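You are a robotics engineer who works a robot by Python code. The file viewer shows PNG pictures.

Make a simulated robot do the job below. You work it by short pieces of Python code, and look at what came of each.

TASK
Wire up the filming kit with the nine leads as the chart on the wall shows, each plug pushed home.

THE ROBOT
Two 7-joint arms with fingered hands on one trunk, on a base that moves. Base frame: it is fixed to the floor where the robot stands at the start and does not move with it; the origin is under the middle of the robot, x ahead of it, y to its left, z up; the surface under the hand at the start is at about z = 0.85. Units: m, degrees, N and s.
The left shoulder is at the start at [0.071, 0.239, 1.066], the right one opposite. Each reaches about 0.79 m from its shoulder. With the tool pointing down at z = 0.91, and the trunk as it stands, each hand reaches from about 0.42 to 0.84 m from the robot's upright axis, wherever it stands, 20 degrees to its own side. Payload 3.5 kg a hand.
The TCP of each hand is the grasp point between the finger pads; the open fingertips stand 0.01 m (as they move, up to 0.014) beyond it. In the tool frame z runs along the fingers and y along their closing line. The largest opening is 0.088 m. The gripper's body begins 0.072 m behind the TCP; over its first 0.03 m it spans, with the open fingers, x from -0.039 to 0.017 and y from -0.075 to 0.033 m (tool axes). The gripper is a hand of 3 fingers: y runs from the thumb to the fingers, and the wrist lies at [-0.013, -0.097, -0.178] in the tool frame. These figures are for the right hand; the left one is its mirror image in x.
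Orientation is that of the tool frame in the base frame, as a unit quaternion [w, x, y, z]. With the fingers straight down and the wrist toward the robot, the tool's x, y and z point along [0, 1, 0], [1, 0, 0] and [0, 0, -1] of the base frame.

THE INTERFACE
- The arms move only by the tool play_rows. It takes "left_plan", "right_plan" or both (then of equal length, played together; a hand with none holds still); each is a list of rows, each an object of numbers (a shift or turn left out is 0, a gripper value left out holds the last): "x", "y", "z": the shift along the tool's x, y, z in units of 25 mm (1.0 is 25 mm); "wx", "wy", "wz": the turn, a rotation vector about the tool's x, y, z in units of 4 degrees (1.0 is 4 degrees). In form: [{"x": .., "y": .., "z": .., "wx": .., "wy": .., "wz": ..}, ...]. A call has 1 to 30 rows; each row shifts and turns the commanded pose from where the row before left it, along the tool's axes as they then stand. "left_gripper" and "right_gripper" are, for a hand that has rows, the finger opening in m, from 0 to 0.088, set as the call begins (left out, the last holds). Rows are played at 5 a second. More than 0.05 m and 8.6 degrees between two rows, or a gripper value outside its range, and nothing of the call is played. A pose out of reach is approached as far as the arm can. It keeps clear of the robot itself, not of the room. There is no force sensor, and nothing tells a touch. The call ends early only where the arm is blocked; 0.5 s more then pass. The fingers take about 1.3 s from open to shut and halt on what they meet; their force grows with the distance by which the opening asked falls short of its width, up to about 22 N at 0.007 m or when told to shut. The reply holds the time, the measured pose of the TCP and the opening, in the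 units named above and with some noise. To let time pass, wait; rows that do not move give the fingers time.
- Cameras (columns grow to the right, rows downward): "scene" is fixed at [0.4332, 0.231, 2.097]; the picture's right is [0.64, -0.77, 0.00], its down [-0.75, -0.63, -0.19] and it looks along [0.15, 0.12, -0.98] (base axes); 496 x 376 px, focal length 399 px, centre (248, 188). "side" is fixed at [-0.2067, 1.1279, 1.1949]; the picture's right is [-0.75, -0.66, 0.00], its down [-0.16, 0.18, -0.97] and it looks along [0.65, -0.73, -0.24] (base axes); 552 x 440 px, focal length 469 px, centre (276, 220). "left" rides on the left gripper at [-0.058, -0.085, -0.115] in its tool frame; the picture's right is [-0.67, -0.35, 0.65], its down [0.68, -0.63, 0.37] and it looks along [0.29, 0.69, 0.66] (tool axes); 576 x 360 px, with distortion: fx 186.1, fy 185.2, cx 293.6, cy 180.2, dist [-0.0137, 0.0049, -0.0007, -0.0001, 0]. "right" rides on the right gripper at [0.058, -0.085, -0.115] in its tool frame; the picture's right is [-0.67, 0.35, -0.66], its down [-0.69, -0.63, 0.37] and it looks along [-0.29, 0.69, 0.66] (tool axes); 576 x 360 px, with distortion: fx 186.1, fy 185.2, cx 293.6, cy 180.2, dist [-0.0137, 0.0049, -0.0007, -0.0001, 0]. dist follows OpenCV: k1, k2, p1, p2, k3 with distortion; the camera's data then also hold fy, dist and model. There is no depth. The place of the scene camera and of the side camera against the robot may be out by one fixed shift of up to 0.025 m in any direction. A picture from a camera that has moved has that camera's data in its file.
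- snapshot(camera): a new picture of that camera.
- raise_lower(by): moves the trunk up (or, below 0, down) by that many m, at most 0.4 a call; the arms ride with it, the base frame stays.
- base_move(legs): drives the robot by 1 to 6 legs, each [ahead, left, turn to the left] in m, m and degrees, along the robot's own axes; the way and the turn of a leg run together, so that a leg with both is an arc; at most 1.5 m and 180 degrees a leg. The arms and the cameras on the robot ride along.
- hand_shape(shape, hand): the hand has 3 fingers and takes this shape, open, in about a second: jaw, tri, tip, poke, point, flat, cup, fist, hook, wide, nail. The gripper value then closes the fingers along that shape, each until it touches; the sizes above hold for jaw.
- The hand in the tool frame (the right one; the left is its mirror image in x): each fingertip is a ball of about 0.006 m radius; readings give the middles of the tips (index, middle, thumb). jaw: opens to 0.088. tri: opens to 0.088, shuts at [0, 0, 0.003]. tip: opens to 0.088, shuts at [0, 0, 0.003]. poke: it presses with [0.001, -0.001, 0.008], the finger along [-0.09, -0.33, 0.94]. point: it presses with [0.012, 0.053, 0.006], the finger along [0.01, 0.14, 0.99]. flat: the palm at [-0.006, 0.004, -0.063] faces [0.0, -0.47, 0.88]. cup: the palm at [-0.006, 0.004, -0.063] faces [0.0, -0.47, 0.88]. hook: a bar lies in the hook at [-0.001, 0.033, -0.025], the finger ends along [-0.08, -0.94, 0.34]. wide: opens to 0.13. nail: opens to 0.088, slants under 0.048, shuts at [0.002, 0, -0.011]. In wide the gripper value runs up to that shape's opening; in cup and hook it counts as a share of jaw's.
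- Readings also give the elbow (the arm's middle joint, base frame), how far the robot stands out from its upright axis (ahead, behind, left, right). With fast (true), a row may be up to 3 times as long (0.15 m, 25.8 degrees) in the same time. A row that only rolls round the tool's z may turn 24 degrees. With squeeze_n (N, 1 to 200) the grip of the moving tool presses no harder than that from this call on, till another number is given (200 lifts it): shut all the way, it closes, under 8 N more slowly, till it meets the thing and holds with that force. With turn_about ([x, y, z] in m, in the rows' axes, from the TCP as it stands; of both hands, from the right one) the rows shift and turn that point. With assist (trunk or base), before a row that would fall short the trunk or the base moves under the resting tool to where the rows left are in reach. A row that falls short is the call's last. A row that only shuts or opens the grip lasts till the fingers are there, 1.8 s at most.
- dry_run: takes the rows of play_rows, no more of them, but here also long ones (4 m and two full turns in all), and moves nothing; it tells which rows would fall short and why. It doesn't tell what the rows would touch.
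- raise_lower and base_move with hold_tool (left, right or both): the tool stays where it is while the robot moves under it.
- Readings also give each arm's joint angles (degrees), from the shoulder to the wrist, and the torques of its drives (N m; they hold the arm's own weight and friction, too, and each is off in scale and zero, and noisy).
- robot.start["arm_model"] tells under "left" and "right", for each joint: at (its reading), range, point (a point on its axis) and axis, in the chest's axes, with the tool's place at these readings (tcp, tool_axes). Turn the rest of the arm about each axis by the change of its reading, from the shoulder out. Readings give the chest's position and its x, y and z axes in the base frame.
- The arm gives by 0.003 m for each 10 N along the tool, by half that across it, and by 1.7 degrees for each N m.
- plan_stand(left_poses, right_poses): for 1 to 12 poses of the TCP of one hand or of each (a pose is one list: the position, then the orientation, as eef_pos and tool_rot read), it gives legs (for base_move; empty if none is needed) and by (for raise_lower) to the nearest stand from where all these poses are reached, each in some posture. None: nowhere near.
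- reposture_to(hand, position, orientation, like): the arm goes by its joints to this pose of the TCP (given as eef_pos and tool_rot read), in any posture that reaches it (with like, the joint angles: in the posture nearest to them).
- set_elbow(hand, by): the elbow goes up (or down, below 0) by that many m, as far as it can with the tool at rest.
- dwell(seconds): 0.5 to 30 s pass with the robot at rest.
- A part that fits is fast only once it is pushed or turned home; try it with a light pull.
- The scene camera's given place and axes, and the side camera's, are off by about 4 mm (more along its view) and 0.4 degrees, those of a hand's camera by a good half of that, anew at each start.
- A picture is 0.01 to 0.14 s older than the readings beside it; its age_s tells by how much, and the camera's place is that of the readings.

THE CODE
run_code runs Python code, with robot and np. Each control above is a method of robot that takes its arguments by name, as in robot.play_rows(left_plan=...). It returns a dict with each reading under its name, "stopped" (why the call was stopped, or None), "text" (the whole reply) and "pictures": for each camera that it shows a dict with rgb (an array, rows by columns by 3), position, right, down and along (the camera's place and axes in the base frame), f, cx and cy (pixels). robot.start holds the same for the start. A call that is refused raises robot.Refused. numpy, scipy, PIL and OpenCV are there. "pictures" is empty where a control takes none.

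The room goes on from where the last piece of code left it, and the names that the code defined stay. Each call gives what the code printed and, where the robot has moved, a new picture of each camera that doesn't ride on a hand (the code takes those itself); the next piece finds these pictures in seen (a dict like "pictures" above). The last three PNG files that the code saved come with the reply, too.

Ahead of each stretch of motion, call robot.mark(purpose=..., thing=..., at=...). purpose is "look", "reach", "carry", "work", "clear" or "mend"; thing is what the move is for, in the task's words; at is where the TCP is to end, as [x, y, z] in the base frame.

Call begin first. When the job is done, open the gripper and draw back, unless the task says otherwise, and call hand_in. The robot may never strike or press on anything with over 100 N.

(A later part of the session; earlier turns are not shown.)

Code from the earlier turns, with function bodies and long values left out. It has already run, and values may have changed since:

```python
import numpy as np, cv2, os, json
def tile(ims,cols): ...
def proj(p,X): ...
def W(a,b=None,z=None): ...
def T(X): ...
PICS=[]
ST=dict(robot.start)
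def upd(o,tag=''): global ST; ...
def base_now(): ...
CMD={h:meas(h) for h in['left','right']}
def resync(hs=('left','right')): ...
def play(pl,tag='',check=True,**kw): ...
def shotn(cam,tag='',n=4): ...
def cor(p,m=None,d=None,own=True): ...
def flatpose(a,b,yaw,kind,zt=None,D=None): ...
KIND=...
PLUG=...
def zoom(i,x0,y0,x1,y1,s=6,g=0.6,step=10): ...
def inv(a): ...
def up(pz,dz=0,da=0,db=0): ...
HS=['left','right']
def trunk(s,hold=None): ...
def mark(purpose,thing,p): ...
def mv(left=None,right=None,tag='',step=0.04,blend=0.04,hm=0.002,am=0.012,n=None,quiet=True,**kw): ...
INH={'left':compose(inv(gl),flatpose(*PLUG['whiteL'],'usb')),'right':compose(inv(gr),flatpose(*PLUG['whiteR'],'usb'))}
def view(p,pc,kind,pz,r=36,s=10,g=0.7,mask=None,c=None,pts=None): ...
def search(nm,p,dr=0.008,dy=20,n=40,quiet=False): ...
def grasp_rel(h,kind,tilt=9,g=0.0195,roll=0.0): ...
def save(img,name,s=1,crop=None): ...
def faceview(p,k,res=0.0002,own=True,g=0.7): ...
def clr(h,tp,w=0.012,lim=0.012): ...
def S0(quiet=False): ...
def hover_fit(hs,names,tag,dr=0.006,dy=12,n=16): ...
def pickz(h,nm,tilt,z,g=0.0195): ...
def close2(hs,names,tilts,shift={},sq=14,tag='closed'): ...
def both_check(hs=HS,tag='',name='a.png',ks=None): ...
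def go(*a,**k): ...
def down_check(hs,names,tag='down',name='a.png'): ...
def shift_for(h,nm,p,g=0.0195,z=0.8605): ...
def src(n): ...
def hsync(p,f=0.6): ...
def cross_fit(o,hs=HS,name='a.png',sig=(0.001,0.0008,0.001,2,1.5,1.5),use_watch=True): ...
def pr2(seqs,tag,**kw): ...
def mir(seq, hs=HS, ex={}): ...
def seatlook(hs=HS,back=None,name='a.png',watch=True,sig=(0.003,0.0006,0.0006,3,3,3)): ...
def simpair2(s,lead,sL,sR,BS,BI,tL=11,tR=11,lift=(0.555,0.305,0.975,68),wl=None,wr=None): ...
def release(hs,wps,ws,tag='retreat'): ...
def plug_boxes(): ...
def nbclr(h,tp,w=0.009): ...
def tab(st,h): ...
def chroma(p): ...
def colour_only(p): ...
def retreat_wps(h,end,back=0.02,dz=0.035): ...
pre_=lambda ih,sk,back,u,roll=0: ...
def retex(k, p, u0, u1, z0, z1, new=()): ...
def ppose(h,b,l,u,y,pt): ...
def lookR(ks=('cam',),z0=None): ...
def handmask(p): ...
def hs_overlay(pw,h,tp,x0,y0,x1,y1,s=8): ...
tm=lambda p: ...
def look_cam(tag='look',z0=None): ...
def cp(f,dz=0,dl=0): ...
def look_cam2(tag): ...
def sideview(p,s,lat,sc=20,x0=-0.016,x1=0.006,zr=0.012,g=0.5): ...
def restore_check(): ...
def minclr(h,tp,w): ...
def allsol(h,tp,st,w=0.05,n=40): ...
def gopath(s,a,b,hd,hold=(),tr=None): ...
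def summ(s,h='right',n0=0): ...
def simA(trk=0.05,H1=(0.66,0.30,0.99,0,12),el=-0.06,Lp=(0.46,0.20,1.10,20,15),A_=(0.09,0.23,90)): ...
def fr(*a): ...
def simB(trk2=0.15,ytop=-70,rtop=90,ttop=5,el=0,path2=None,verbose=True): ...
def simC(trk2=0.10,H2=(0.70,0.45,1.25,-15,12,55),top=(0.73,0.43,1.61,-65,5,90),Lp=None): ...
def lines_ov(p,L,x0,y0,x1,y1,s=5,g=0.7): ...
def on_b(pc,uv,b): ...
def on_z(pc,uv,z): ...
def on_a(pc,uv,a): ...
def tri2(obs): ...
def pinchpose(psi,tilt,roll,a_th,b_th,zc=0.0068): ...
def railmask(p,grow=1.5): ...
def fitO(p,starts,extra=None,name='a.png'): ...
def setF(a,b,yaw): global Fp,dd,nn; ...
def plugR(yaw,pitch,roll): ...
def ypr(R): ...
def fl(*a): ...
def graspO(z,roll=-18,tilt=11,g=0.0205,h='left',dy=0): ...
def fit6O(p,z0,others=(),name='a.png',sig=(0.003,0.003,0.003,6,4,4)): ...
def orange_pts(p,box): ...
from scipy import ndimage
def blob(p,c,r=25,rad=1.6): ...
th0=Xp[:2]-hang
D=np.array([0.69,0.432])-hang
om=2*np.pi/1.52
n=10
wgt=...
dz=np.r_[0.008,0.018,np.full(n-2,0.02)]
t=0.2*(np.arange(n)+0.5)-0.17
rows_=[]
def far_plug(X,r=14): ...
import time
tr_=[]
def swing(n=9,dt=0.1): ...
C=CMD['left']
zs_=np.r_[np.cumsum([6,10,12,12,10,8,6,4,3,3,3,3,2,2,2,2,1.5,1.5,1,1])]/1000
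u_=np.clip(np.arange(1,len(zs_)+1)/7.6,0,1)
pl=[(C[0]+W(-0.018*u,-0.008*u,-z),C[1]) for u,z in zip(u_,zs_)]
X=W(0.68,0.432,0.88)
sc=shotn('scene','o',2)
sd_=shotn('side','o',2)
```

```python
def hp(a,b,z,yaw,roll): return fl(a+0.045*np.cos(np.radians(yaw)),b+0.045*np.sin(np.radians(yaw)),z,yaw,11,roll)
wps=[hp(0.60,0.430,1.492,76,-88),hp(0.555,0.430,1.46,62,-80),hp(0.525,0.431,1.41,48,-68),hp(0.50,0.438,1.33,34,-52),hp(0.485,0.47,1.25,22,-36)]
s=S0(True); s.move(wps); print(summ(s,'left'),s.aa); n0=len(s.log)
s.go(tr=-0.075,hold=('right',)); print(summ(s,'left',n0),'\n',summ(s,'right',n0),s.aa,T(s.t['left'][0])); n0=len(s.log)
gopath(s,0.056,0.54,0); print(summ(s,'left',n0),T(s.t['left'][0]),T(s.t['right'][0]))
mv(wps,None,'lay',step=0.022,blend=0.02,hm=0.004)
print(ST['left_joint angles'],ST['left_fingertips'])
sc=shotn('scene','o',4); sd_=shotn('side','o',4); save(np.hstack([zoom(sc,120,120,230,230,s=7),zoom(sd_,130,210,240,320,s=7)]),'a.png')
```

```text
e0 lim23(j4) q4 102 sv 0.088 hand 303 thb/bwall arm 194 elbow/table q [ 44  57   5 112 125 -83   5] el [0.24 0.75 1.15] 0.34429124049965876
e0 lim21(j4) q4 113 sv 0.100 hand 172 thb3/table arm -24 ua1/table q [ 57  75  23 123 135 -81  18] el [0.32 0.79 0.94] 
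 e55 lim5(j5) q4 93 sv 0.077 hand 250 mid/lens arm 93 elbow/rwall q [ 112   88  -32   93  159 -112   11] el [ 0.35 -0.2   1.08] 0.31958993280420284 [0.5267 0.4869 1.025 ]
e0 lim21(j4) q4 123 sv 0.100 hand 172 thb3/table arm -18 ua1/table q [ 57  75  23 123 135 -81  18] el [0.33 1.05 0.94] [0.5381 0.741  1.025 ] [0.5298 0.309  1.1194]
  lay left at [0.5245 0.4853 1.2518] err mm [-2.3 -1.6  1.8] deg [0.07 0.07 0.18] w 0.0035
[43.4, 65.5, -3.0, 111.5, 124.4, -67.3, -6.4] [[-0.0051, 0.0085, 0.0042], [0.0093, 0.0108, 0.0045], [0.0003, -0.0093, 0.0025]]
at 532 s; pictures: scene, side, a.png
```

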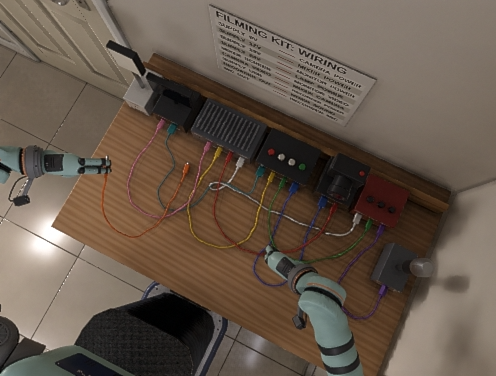

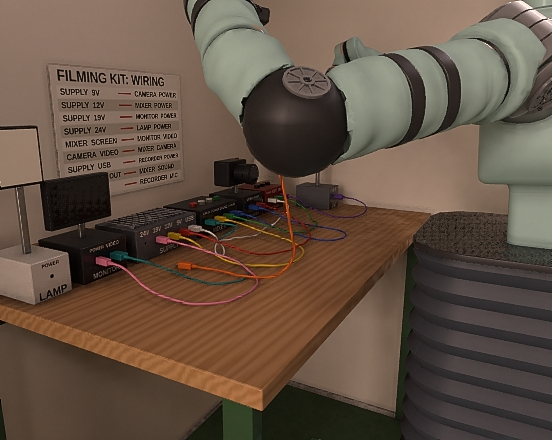

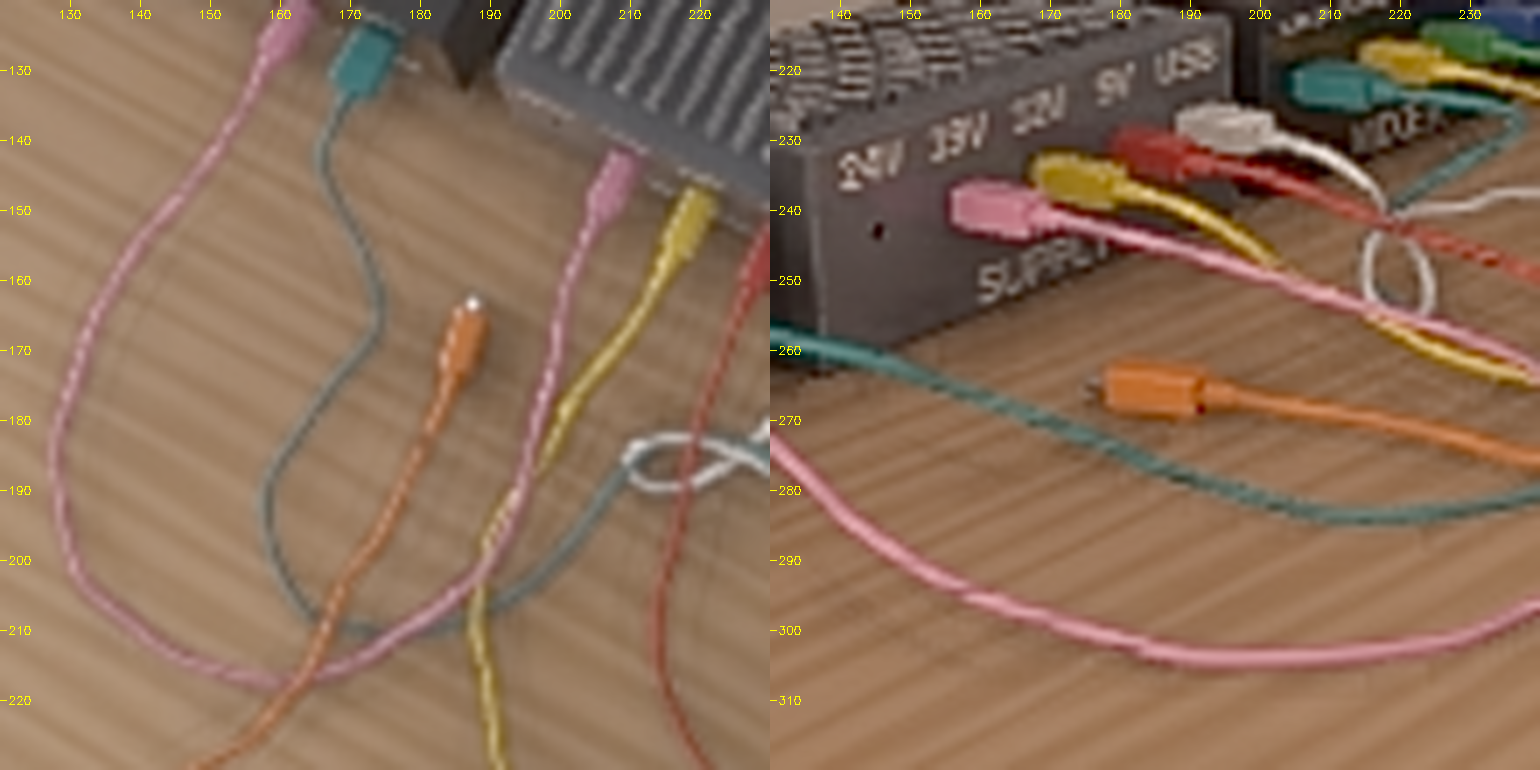

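```python
SS={'left':'lamp POWER','right':'sup 24V'}; ROLL={'left':-3,'right':5}
PLUG['orangeR']=[0.679,0.428,-2.0]; print(KIND['orange'])
INH['right']=inv(grasp_rel('right','dc',11,0.0205))
for bb in(0.50,0.54,0.58):
  for trk in(-0.075,):
    s=S0(True); gopath(s,0.056,bb,0,hold=('left',)); print(bb,'drive',summ(s,'left'),round(s.aa,3)); n0=len(s.log)
    s.move([fl(0.56,0.63,1.20,6,11,-5)],[fr(0.635,0.42,1.16,-2,11,0)]); print('   arms L',summ(s,'left',n0),'\n        R',summ(s,'right',n0),round(s.aa,3)); n0=len(s.log)
    s.go(tr=trk); print('   trunk L',summ(s,'left',n0),'\n        R',summ(s,'right',n0),round(s.aa,3)); n0=len(s.log)
    s.move([ppose('left',50,0,25,0,0)],[pickz('right','orangeR',11,0.878,g=0.0205),pickz('right','orangeR',11,0.8616,g=0.0205)],w=0.015); print('   pick L',summ(s,'left',n0),'\n        R',summ(s,'right',n0),round(s.aa,3)); n0=len(s.log)
    s.move([ppose('left',20,0,0,0,0),ppose('left',-7,0,0,0,0)],[ppose('right',50,0,20,0,0),ppose('right',20,0,0,0,0),ppose('right',-7,0,0,0,0)],w=0.007); print('   ins L',summ(s,'left',n0),'\n        R',summ(s,'right',n0),round(s.aa,3))
for h in HS: print(h,nbclr(h,ppose(h,0,0,0,0,0),0.007),nbclr(h,ppose(h,0,0,0,0,0),0.017),clr(h,ppose(h,0,0,0,0,0),0.007))
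```

```text
dc
0.5 drive e0 lim27(j4) q4 111 sv 0.084 hand 312 mid/lampp arm 244 elbow/table q [ 71  46 -33 116  86 -63  33] el [0.35 0.88 1.22] 0.181
   arms L e0 lim29(j4) q4 94 sv 0.086 hand 238 mid/lampp arm 277 flange/lampp q [ 76  57 -37  94 134 -94  -4] el [0.33 0.92 1.26] 
        R e0 lim33(j5) q4 66 sv 0.081 hand 199 mid/screen arm 279 flange/screen q [ 84  39 -46  66 129 -97 -18] el [0.37 0.17 1.26] 0.143
   trunk L e0 lim23(j5) q4 96 sv 0.101 hand 138 idx3/table arm 64 shoulder/table q [ 96  72 -28 112 141 -97  13] el [0.41 0.95 1.02] 
        R e0 lim32(j5) q4 68 sv 0.083 hand 95 idx3/table arm 42 ua3/table q [ 102   56  -40   94  132 -100    2] el [0.46 0.12 1.01] 0.143
   pick L e0 lim23(j5) q4 80 sv 0.093 hand 52 mid2/lamp arm 54 ua3/table q [  95   58  -33   80  138 -107  -11] el [0.46 0.9  0.99] 
        R e0 lim33(j5) q4 92 sv 0.105 hand 22 idx3/table arm -1 elbow/table q [ 93  52 -41  93 122 -94  -4] el [0.47 0.13 0.96] 0.139
   ins L e0 lim27(j5) q4 62 sv 0.078 hand -6 mid3/lamp arm 37 flange/lampp q [  98   49  -34   62  134 -109  -21] el [0.48 0.86 0.98] 
        R e0 lim35(j5) q4 59 sv 0.074 hand -2 mid2/sup arm 5 elbow/table q [ 102   40  -38   59  127 -100  -23] el [0.49 0.2  0.98] 0.143
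0.54 drive e0 lim27(j4) q4 110 sv 0.084 hand 312 mid/lampp arm 243 elbow/table q [ 74  40 -36 113  80 -65  38] el [0.37 0.89 1.22] 0.145
   arms L e0 lim32(j4) q4 94 sv 0.087 hand 238 mid/lampp arm 277 flange/lampp q [ 79  52 -40  94 130 -92   0] el [0.34 0.94 1.26] 
        R e0 lim32(j5) q4 67 sv 0.082 hand 199 mid/screen arm 279 flange/screen q [ 82  44 -45  67 132 -99 -21] el [0.37 0.19 1.26] 0.139
   trunk L e0 lim28(j5) q4 95 sv 0.104 hand 138 idx3/table arm 76 shoulder/table q [101  66 -32 112 136 -96  18] el [0.43 0.96 1.02] 
        R e0 lim28(j5) q4 69 sv 0.084 hand 95 idx3/table arm 41 ua2/table q [  99   61  -38   95  136 -101   -1] el [0.45 0.14 1.  ] 0.143
   pick L e0 lim28(j5) q4 81 sv 0.095 hand 52 mid2/lamp arm 76 shoulder/table q [  98   53  -35   81  134 -104   -8] el [0.47 0.92 0.99] 
        R e0 lim29(j5) q4 93 sv 0.103 hand 22 idx3/table arm -2 elbow/table q [ 90  57 -38  94 126 -95  -7] el [0.45 0.14 0.96] 0.139
   ins L e0 lim30(j5) q4 62 sv 0.079 hand -6 mid3/lamp arm 37 flange/lampp q [ 100   45  -35   62  131 -106  -19] el [0.49 0.88 0.98] 
        R e0 lim31(j5) q4 60 sv 0.075 hand -2 mid2/sup arm 4 elbow/table q [ 101   45  -37   60  131 -102  -25] el [0.49 0.21 0.98] 0.143
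0.58 drive e0 lim27(j4) q4 110 sv 0.084 hand 312 mid/lampp arm 244 elbow/table q [ 78  33 -39 110  76 -65  41] el [0.38 0.89 1.22] 0.111
   arms L e0 lim35(j4) q4 93 sv 0.088 hand 238 mid/lampp arm 277 flange/lampp q [ 82  47 -42  93 126 -90   3] el [0.36 0.95 1.27] 
        R e0 lim29(j5) q4 67 sv 0.082 hand 199 mid/screen arm 279 flange/screen q [  80   48  -43   67  135 -102  -23] el [0.36 0.21 1.26] 0.111
   trunk L e0 lim32(j5) q4 94 sv 0.104 hand 138 idx3/table arm 97 shoulder/table q [105  60 -36 111 132 -95  22] el [0.45 0.97 1.03] 
        R e0 lim24(j5) q4 69 sv 0.083 hand 95 idx3/table arm 40 ua2/table q [  96   66  -36   94  140 -103   -5] el [0.43 0.15 1.  ] 0.143
   pick L e0 lim33(j5) q4 80 sv 0.096 hand 52 mid2/lamp arm 87 flange/lampp q [ 100   49  -37   80  131 -102   -6] el [0.48 0.93 0.99] 
        R e0 lim25(j5) q4 93 sv 0.099 hand 22 idx3/table arm -2 elbow/table q [ 87  62 -35  94 130 -96 -12] el [0.44 0.16 0.96] 0.139
   ins L e0 lim34(j5) q4 61 sv 0.078 hand -6 mid3/lamp arm 37 flange/lampp q [ 102   41  -37   61  127 -103  -18] el [0.49 0.89 0.99] 
        R e0 lim27(j5) q4 60 sv 0.074 hand -2 mid2/sup arm 4 elbow/table q [  99   49  -36   60  134 -105  -27] el [0.48 0.23 0.98] 0.143
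left (np.float64(54.0), 'idx3', 'mon POWER') (np.float64(51.7), 'idx3', 'mon POWER') [('mid', 'lamp', 4.0), ('mid2', 'lamp', 2.3), ('mid3', 'lamp', 1.4)]
right (np.float64(7.7), 'thb2', 'sup 19V') (np.float64(3.0), 'thb2', 'sup 19V') [('mid', 'sup', 5.9), ('mid2', 'sup', 4.7), ('mid3', 'sup', 5.4)]
at 532 s; pictures: none, as the robot has not moved
```

```python
mark('reach','orange plug for SUPPLY 24V',W(0.658,0.428,0.862))
o=go(0.057,0.535,0,hold='left'); print(o['stopped'],base_now())
s=S0(True); s.move([fl(0.56,0.63,1.20,6,11,-5)],[fr(0.635,0.42,1.16,-2,11,0)]); s.elbow('right',0.045); s.elbow('left',0.02); n0=len(s.log); s.go(tr=-0.07)
s.move([ppose('left',50,0,25,0,0)],[pickz('right','orangeR',11,0.878,g=0.0205),pickz('right','orangeR',11,0.8616,g=0.0205)],w=0.015); print('   pick L',summ(s,'left',n0),'\n        R',summ(s,'right',n0),round(s.aa,3)); n0=len(s.log)
s.move([ppose('left',20,0,0,0,0),ppose('left',-7,0,0,0,0)],[ppose('right',50,0,20,0,0),ppose('right',20,0,0,0,0),ppose('right',-7,0,0,0,0)],w=0.007); print('   ins L',summ(s,'left',n0),'\n        R',summ(s,'right',n0),round(s.aa,3))
mv([fl(0.56,0.63,1.20,6,11,-5)],[fr(0.635,0.42,1.16,-2,11,0)],'over',step=0.03)
print(ST['right_joint angles'],T(ST['right_elbow']),ST['left_joint angles'],T(ST['left_elbow']))
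```

```text
legs [[0.011, 0.257, -1.0]]
None (np.float64(0.06287814368238928), np.float64(0.5311188558571959), -0.5)
   pick L e0 lim26(j5) q4 83 sv 0.094 hand 52 mid2/lamp arm 75 shoulder/table q [ 97  58 -40  83 137 -99 -12] el [0.46 0.92 1.  ] 
        R e0 lim22(j5) q4 70 sv 0.078 hand 22 idx3/table arm 56 ua3/table q [102  64 -60  95 130 -77 -17] el [0.45 0.12 1.02] 0.139
   ins L e0 lim28(j5) q4 65 sv 0.079 hand -6 mid3/lamp arm 37 flange/lampp q [  99   50  -41   65  134 -101  -22] el [0.49 0.88 0.99] 
        R e0 lim23(j5) q4 61 sv 0.071 hand -2 mid2/sup arm 46 flange/sup q [107  50 -58  61 141 -88 -33] el [0.48 0.19 1.02] 0.143
  over left at [0.559  0.6316 1.1996] err mm [-1.   1.6 -0.4] deg [-0.32  0.    0.17] w 0.0028
  over right at [0.6355 0.4196 1.1606] err mm [ 0.5 -0.4  0.6] deg [-0.09  0.28  0.4 ] w 0.0243
[81.1, 44.3, -43.9, 72.7, 128.1, -95.9, -19.8] [0.3884 0.1705 1.234 ] [76.4, 55.7, -38.5, 98.3, 126.9, -89.1, -1.8] [0.3642 0.9416 1.2376]
at 540 s; pictures: scene, side
```

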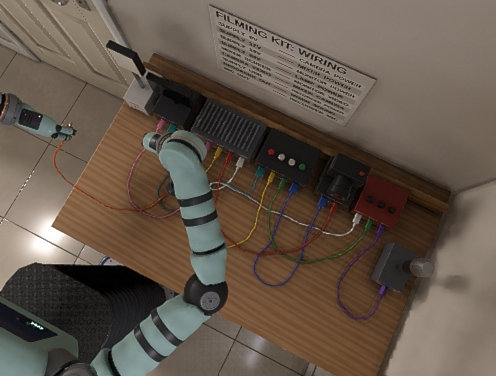

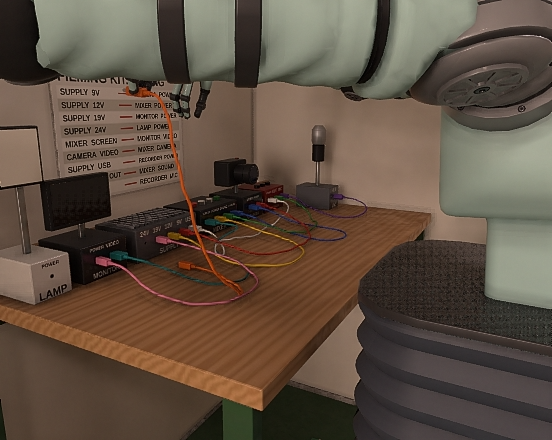

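```python
o=upd(robot.set_elbow(hand='right',by=0.05),'elbow'); resync()
o=trunk(-0.02); print(o['stopped'],ST['right_joint angles'],T(ST['right_elbow']),ST['left_joint angles'],T(ST['left_elbow']),T(ST['left_eef_pos']),T(ST['right_eef_pos']))
s=S0(True); s.go(tr=-0.07)
s.move([ppose('left',50,0,25,0,0)],[pickz('right','orangeR',11,0.878,g=0.0205),pickz('right','orangeR',11,0.8616,g=0.0205)],w=0.015); print('   pick L',summ(s,'left'),'\n        R',summ(s,'right'),round(s.aa,3))
okk=min(l[1][h]['ca'][0] for l in s.log for h in HS)
if okk>0.035:
    o=trunk(-0.07); print(o['stopped'],ST['right_joint angles'],T(ST['right_elbow']),ST['left_joint angles'],T(ST['left_elbow']),T(ST['left_eef_pos']),T(ST['right_eef_pos']))
    bc=both_check(HS,'standO')
    search('orangeR',bc['right'],0.008,12,16); save(view(bc['right'],cor(bc['right']),'dc',flatpose(*PLUG['orangeR'],'dc'),40,9),'b.png')
```

```text
None [91.5, 58.4, -44.8, 93.2, 130.6, -90.9, -9.5] [0.4285 0.1237 1.0589] [89.2, 68.2, -37.8, 112.9, 130.4, -85.2, 6.3] [0.401  0.9703 1.0747] [0.5582 0.6322 1.0302] [0.6341 0.421  0.9922]
   pick L e0 lim27(j4) q4 84 sv 0.095 hand 52 mid2/lamp arm 87 flange/lampp q [ 92  57 -39  84 132 -95 -16] el [0.46 0.92 0.98] 
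        R e0 lim32(j5) q4 95 sv 0.102 hand 22 idx3/table arm 32 elbow/table q [ 87  57 -44  97 121 -85 -12] el [0.45 0.13 0.95] 0.14
at 544 s; pictures: scene, side
```

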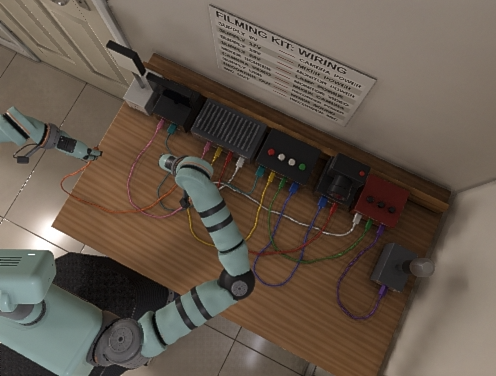

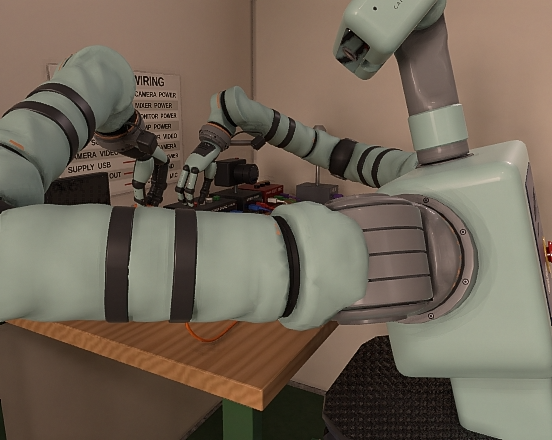

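```python
for trk in(-0.02,-0.045):
    s=S0(True); s.go(tr=trk); n0=len(s.log)
    s.move([ppose('left',50,0,25,0,0)],[pickz('right','orangeR',11,0.878,g=0.0205),pickz('right','orangeR',11,0.8616,g=0.0205)],w=0.015); print(trk,'pick L',summ(s,'left',n0),'\n        R',summ(s,'right',n0),round(s.aa,3)); n0=len(s.log)
    s.move([ppose('left',20,0,0,0,0),ppose('left',-7,0,0,0,0)],[ppose('right',50,0,20,0,0),ppose('right',20,0,0,0,0),ppose('right',-7,0,0,0,0)],w=0.007); print('   ins L',summ(s,'left',n0),'\n        R',summ(s,'right',n0),round(s.aa,3))
bc=both_check(HS,'standO')
search('orangeR',bc['right'],0.01,12,20); save(view(bc['right'],cor(bc['right']),'dc',flatpose(*PLUG['orangeR'],'dc'),40,9),'b.png')
```

```text
-0.02 pick L e0 lim34(j4) q4 78 sv 0.091 hand 52 mid2/lamp arm 87 flange/lampp q [ 83  51 -41  78 127 -90 -24] el [0.44 0.91 1.01] 
        R e0 lim35(j5) q4 90 sv 0.098 hand 22 idx3/table arm 62 elbow/table q [ 78  51 -46  90 115 -80 -20] el [0.43 0.14 0.98] 0.141
   ins L e0 lim38(j5) q4 56 sv 0.068 hand -6 mid3/lamp arm 37 flange/lampp q [ 87  41 -41  56 126 -93 -37] el [0.47 0.86 1.01] 
        R e0 lim38(j5) q4 55 sv 0.067 hand -2 mid2/sup arm 46 flange/sup q [ 89  39 -43  55 126 -89 -39] el [0.46 0.21 1.01] 0.143
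-0.045 pick L e0 lim32(j4) q4 81 sv 0.093 hand 52 mid2/lamp arm 87 flange/lampp q [ 87  54 -40  81 129 -92 -20] el [0.45 0.92 0.99] 
        R e0 lim34(j5) q4 94 sv 0.101 hand 22 idx3/table arm 47 elbow/table q [ 82  54 -45  94 118 -83 -16] el [0.44 0.13 0.97] 0.14
   ins L e0 lim35(j5) q4 61 sv 0.075 hand -6 mid3/lamp arm 37 flange/lampp q [ 91  45 -41  61 128 -95 -31] el [0.48 0.87 0.99] 
        R e0 lim37(j5) q4 60 sv 0.074 hand -2 mid2/sup arm 46 flange/sup q [ 92  42 -43  60 127 -91 -34] el [0.48 0.2  0.99] 0.143
 fix 412 left standO {'mon': 6, 'lamp': 10} med 0.18 max 0.72 [ 2.   0.  -1.2] [ 0.05  0.07 -0.02] sd 0.50
 tool minus cmd [ 1.28 -0.04 -0.18] [0.09 0.11 0.12]
 joint left in hand [ 0.0195 -0.0008  0.0048] rot [ 0.2 -1.7 -2.3] cams differ [0. 0. 0.] med 0.21 44 sd [0.47 0.56 0.7 ] [1.9 1.5 1.1] tips [[-23.9, -10.5, -3.3], [-9.6, -13.3, -1.1], [-19.1, 8.1, -1.5]]
 fix 413 right standO {'sup': 12} med 0.10 max 0.23 [-1.6 -1.2  0.6] [ 0.09  0.06 -0.06] sd 0.36
 tool minus cmd [-0.25 -1.12  0.02] [ 0.04 -0.09  0.02]
orangeR search [ 0.679  0.428 -2.   ] -> [0.6757 0.4256 0.6435] 0.345
orangeR [0.6757 0.4256 0.6435] -> [0.6757 0.4256 0.6491] med 0.06 112
at 544 s; pictures: a.png, b.png
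```

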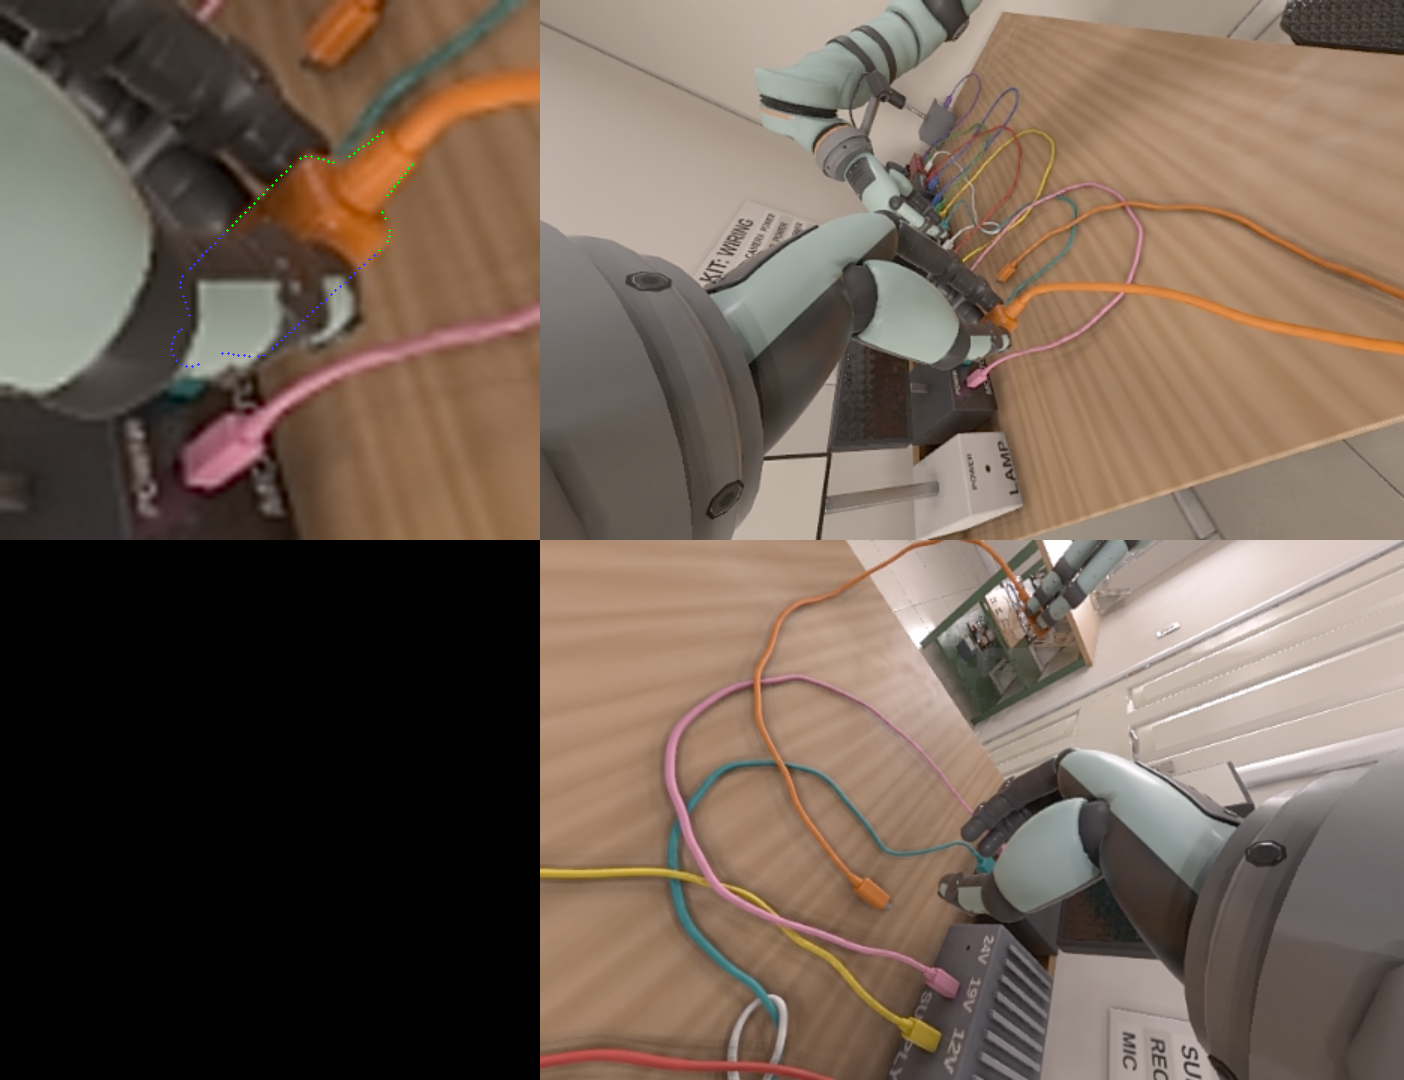

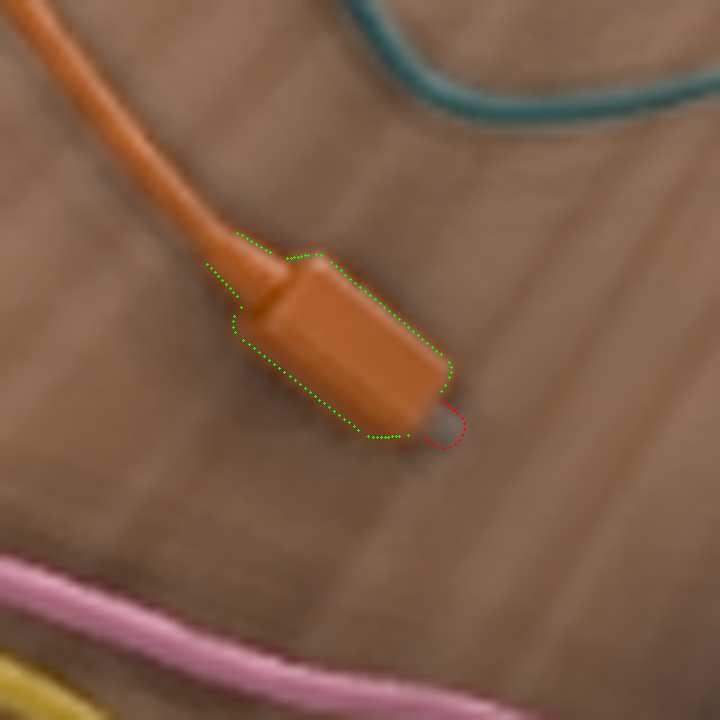

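```python
hsync(bc['left'],0.8); hsync(bc['right'],0.8)
mark('reach','orange plug for SUPPLY 24V',pickz('right','orangeR',11,0.8616,g=0.021)[0])
Hr=pickz('right','orangeR',11,0.878,g=0.021)
mv([ppose('left',50,0,25,0,0)],[up(Hr,0.04),Hr],'hover',step=0.03)
hv=hover_fit(['right'],['orangeR'],'hover')
bl=both_check(['left'],'standoffL',name='b.png')
src('faceview'); src('retex'); src('tex_patches')
```

```text
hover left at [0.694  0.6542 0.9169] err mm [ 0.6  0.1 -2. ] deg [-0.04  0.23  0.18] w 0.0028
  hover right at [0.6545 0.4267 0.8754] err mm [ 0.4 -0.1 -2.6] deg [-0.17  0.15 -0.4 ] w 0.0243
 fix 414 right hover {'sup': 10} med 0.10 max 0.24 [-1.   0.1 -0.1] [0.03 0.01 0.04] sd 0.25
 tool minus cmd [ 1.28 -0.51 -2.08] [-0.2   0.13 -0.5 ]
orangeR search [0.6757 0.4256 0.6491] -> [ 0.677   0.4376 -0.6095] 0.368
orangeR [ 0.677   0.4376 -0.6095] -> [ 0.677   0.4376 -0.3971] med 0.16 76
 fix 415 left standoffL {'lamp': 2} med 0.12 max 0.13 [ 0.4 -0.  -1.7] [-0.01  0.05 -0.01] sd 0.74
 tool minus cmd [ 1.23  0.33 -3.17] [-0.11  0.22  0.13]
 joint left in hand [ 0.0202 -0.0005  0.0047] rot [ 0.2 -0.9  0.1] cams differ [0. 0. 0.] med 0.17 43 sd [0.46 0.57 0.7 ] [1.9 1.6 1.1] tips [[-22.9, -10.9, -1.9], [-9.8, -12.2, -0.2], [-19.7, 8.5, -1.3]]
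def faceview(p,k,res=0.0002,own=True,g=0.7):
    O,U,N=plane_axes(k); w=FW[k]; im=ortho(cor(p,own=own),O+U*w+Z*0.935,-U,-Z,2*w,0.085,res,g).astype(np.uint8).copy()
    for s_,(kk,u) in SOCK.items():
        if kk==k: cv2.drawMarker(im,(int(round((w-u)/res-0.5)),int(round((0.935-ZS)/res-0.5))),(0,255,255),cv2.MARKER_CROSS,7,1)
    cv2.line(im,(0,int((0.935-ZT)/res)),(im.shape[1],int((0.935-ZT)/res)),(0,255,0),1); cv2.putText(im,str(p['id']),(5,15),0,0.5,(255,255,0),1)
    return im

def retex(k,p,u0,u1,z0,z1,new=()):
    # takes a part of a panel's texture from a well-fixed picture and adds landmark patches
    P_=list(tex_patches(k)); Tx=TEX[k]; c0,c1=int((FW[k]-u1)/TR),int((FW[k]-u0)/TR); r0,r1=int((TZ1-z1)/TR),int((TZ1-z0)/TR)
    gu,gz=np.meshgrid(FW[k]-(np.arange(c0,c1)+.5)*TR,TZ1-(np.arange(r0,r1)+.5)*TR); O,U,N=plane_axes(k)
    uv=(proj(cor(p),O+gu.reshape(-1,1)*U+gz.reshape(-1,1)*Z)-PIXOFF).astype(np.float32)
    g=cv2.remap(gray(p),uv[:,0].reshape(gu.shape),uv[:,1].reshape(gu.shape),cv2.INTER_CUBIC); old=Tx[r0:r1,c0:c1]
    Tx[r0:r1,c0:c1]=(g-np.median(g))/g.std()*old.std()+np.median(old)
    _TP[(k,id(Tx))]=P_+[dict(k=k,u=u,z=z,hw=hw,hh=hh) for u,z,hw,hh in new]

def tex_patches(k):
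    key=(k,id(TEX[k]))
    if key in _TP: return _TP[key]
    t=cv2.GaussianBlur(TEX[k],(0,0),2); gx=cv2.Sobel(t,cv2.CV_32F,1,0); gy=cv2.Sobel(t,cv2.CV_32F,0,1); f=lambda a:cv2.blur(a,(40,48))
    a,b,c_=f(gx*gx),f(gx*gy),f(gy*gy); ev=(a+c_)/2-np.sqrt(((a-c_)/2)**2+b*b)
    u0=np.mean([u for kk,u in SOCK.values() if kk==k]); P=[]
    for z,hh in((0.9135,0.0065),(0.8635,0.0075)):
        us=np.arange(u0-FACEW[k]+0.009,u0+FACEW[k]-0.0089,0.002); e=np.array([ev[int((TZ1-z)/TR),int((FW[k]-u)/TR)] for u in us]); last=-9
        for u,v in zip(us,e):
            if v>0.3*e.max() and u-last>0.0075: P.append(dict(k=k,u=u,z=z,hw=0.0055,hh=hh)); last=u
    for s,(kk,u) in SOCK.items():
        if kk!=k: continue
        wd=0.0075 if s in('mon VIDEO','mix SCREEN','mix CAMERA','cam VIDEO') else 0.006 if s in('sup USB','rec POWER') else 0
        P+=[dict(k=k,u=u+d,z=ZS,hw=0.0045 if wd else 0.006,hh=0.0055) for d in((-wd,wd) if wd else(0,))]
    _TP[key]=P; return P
at 546 s; pictures: scene, side, a.png, b.png
```

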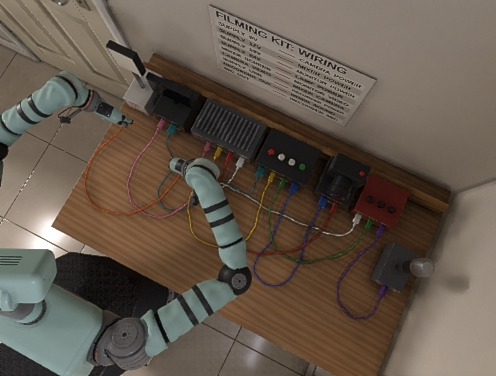

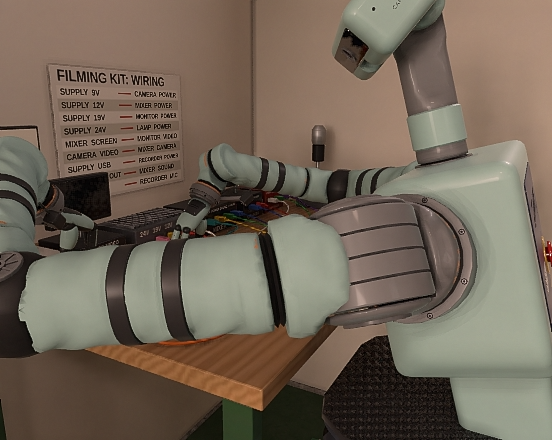

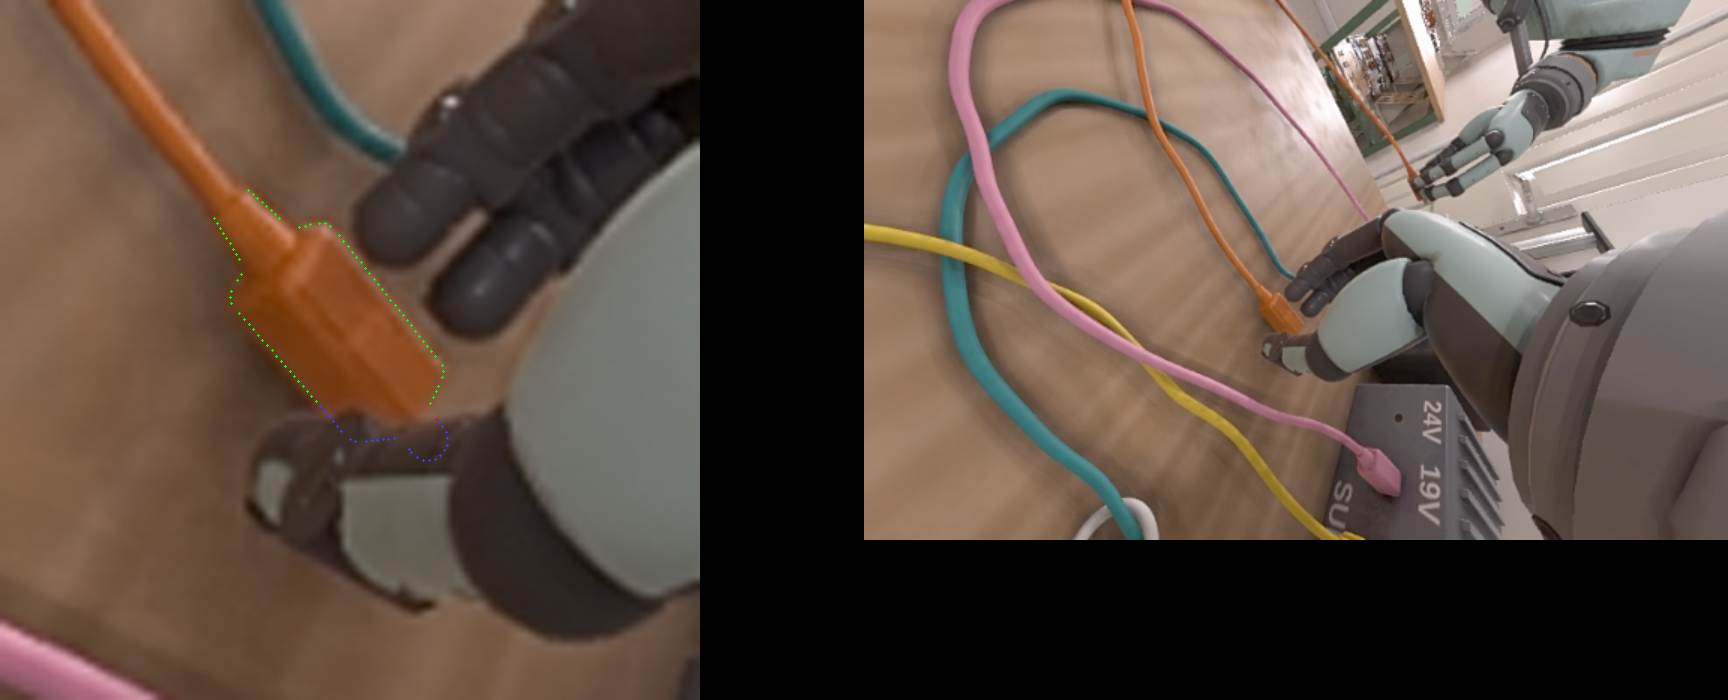

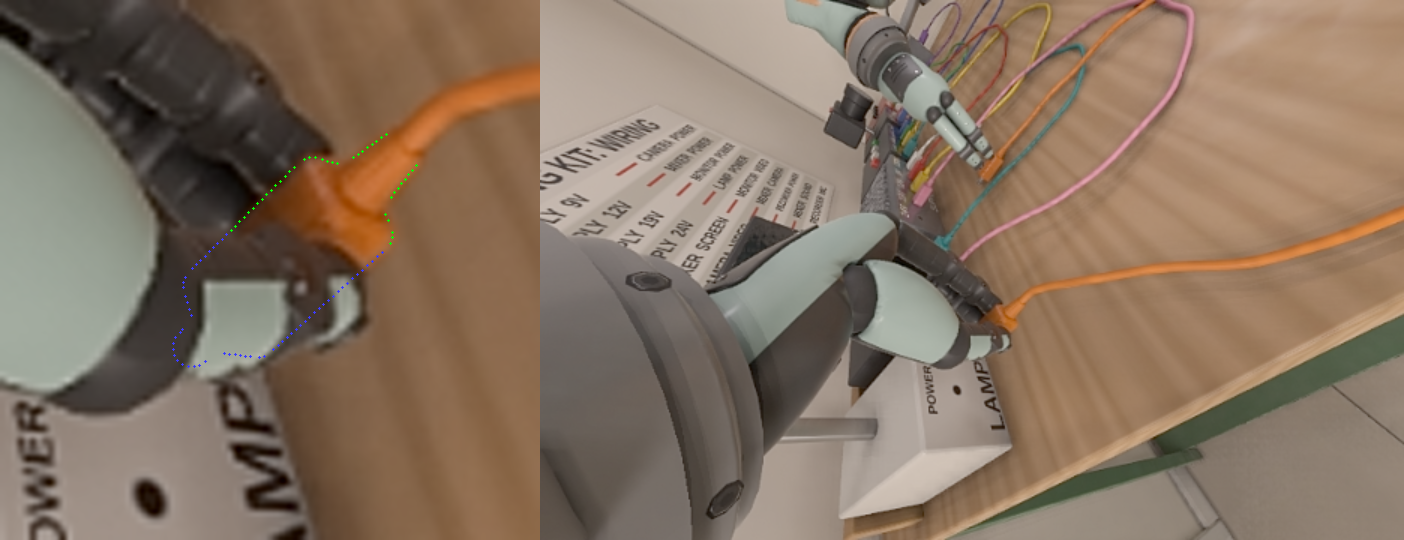

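```python
hsync(hv['right'],0.7)
D_=pickz('right','orangeR',11,0.8628,g=0.021)
mv(None,[up(CMD['right'],0.003,0,0.004),up(D_,0.017),D_],'down',step=0.012,blend=0.004,hm=0.001)
dn=down_check(['right'],['orangeR'])
```

```text
down right at [0.6567 0.4377 0.8615] err mm [ 1.2 -1.6 -1.3] deg [ 0.02 -0.1   0.78] w 0.0242
 fix 416 right down {'sup': 6} med 0.08 max 0.37 [-0.3 -0.  -0.9] [ 0.01  0.03 -0.  ] sd 0.31
 tool minus cmd [ 0.72 -0.88 -1.22] [ 0.02 -0.07  0.72]
orangeR [ 0.677   0.4376 -0.3971] -> [ 0.6769  0.4375 -0.1627] med 0.11 50
   right tips [[-25.2, 17.9, -1.3], [-11.5, 18.5, 0.5], [-20.1, -18.0, 1.1]] tcp z 0.8616
at 547 s; pictures: scene, side, a.png
```

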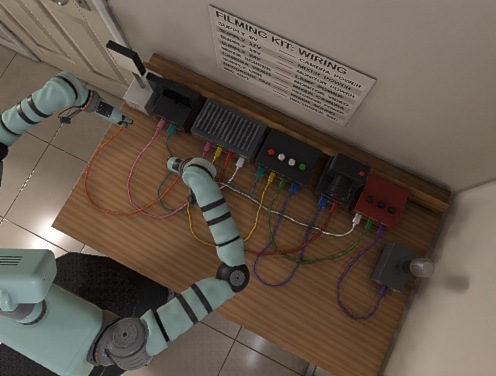

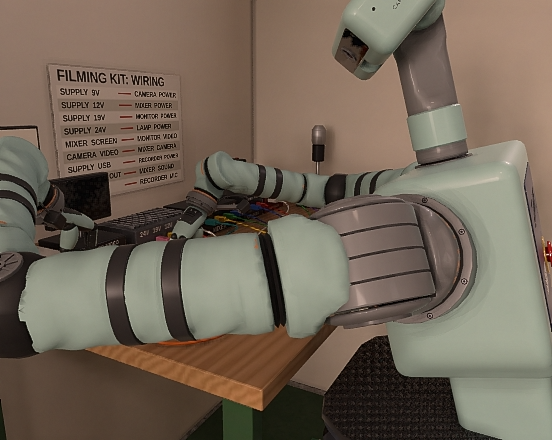

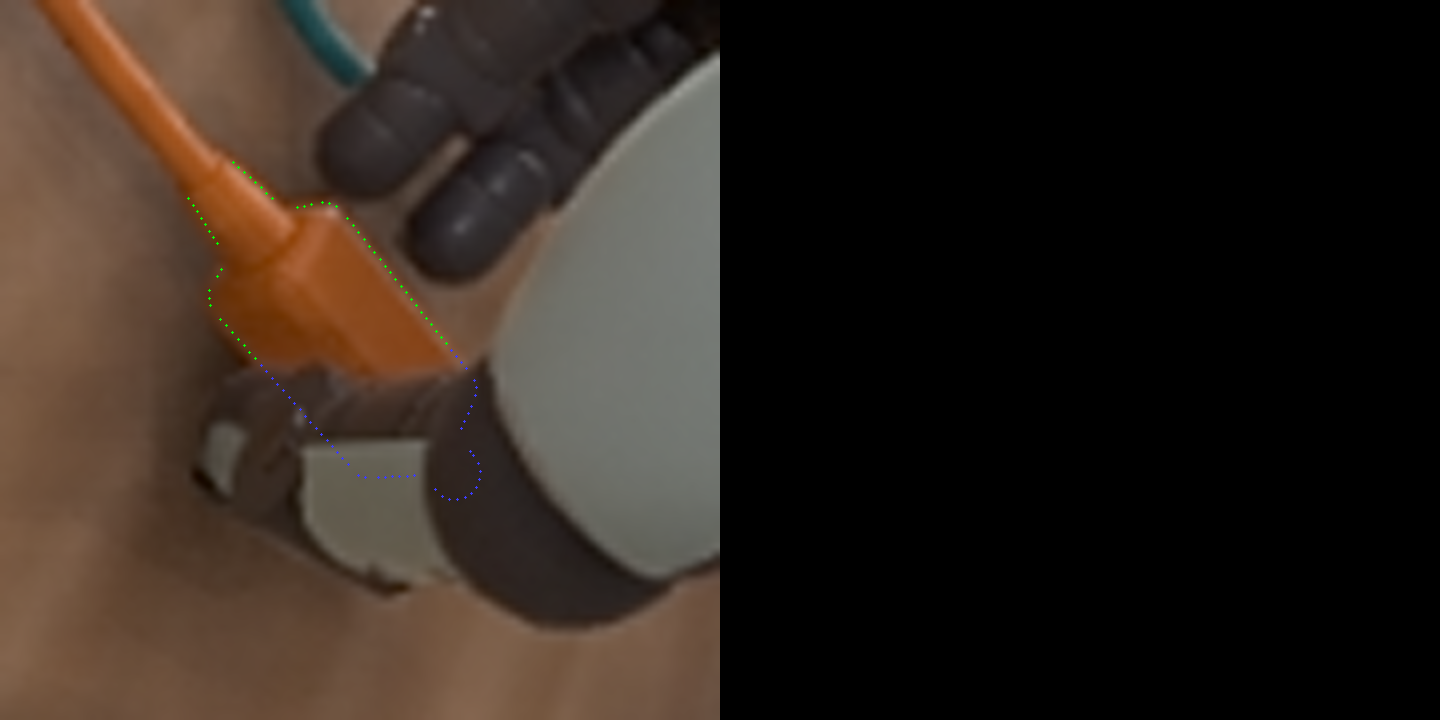

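```python
c2=close2(['right'],['orangeR'],[11],{'right':shift_for('right','orangeR',dn['right'],g=0.021,z=0.8616)},sq=12)
print(ST['right_width'],ST['right_fingertips'])
mark('carry','orange plug to SUPPLY 24V',ppose('right',0,0,0,0,0)[0])
mv(None,[up(CMD['right'],0.03),ppose('right',50,0,22,0,0)],'standoff',step=0.025,blend=0.015,hm=0.0)
o=both_check(HS,'standoff')
cf=cross_fit(o,name='b.png')
save(np.vstack([faceview(o['left'],'lamp'),faceview(bc['left'],'lamp')]),'c.png')
```

```text
close right at [0.6558 0.4392 0.8614] err mm [ 1.2  0.3 -1.4] deg [ 0.02 -0.1   0.78] w 0.0098
 joint right in hand [-0.0213 -0.0003  0.0066] rot [ 0.2  1.2 -1.4] cams differ [0. 0. 0.] med 0.07 43 sd [0.47 0.57 0.66] [1.9 1.5 1.2] tips [[-25.4, 9.3, -2.0], [-12.1, 10.5, 0.6], [-21.3, -11.0, 0.3]]
  plug z over table 6.5, tool-cmd [ 0.1 -1.1 -1.3]
0.0098 [[0.0037, 0.0096, 0.0032], [-0.0099, 0.0105, 0.0035], [-0.0003, -0.0108, 0.0018]]
  standoff right at [0.6907 0.4303 0.9157] err mm [-0.4 -0.5  0.1] deg [0.1  0.1  0.77] w 0.0098
 fix 418 left standoff {'lamp': 2} med 0.11 max 0.11 [ 0.4  0.  -1.6] [-0.01  0.03 -0.  ] sd 0.74
 tool minus cmd [ 1.23  0.39 -3.23] [-0.09  0.12  0.2 ]
 joint left in hand [ 0.0205 -0.0002  0.0049] rot [ 0.2 -0.9  0.3] cams differ [0. 0. 0.] med 0.16 45 sd [0.44 0.56 0.7 ] [1.9 1.6 1.1] tips [[-23.4, -10.5, -1.4], [-10.3, -11.9, 0.1], [-20.1, 8.8, -0.9]]
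 fix 419 right standoff {'sup': 9} med 0.06 max 0.36 [-0.8  0.5  0.5] [0.04 0.   0.  ] sd 0.25
 tool minus cmd [ 0.62 -0.54 -0.48] [ 0.19 -0.    0.7 ]
 joint right in hand [-0.0212 -0.0004  0.0064] rot [-0.2  0.3  0.7] cams differ [0. 0. 0.] med 0.13 43 sd [0.48 0.57 0.66] [1.9 1.5 1.2] tips [[-25.1, 9.7, -2.3], [-12.5, 10.0, 1.1], [-21.2, -10.7, -0.1]]
left lamp POWER
 in socket frame: face [-47.5  -0.3  21.6] tip [-38.4  -0.2  21.9] mm, turn(roll,pitch,yaw) [-2.5 -2.1  0.9]
  med 0.15 n 45 sd [0.44 0.56 0.64] [1.9 1.2 0.9] cams differ [0. 0. 0.] tips [[-23.7, -10.2, -0.9], [-10.5, -11.7, 0.5], [-20.3, 9.1, -0.6]]
 in socket frame: face [-47.4  -0.5  21.4] tip [-38.3  -0.3  21.8] mm, turn(roll,pitch,yaw) [-2.7 -2.5  1.1]
  med 0.12 n 104 sd [0.23 0.34 0.32] [1.8 0.4 0.6] cams differ [-0.2  0.  -0.2] tips [[-23.8, -9.9, -0.6], [-10.7, -11.4, 0.7], [-20.3, 9.4, -0.2]]
right sup 24V
 in socket frame: face [-49.7  -0.5  21.8] tip [-40.6  -0.2  21.7] mm, turn(roll,pitch,yaw) [4.9 0.6 1.6]
  med 0.12 n 42 sd [0.48 0.58 0.59] [1.9 1.1 0.9] cams differ [0. 0. 0.] tips [[-24.9, 9.9, -2.5], [-12.4, 10.1, 1.0], [-21.1, -10.5, -0.3]]
 in socket frame: face [-48.6   0.7  21. ] tip [-39.5   0.9  21.1] mm, turn(roll,pitch,yaw) [ 5. -1.  1.]
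  med 0.17 n 111 sd [0.24 0.35 0.31] [1.8 0.4 0.6] cams differ [ 0.6  0.2 -0. ] tips [[-26.2, 8.5, -0.9], [-13.5, 8.8, 2.2], [-22.1, -11.8, 1.2]]
at 550 s; pictures: scene, side, a.png, b.png, c.png
```

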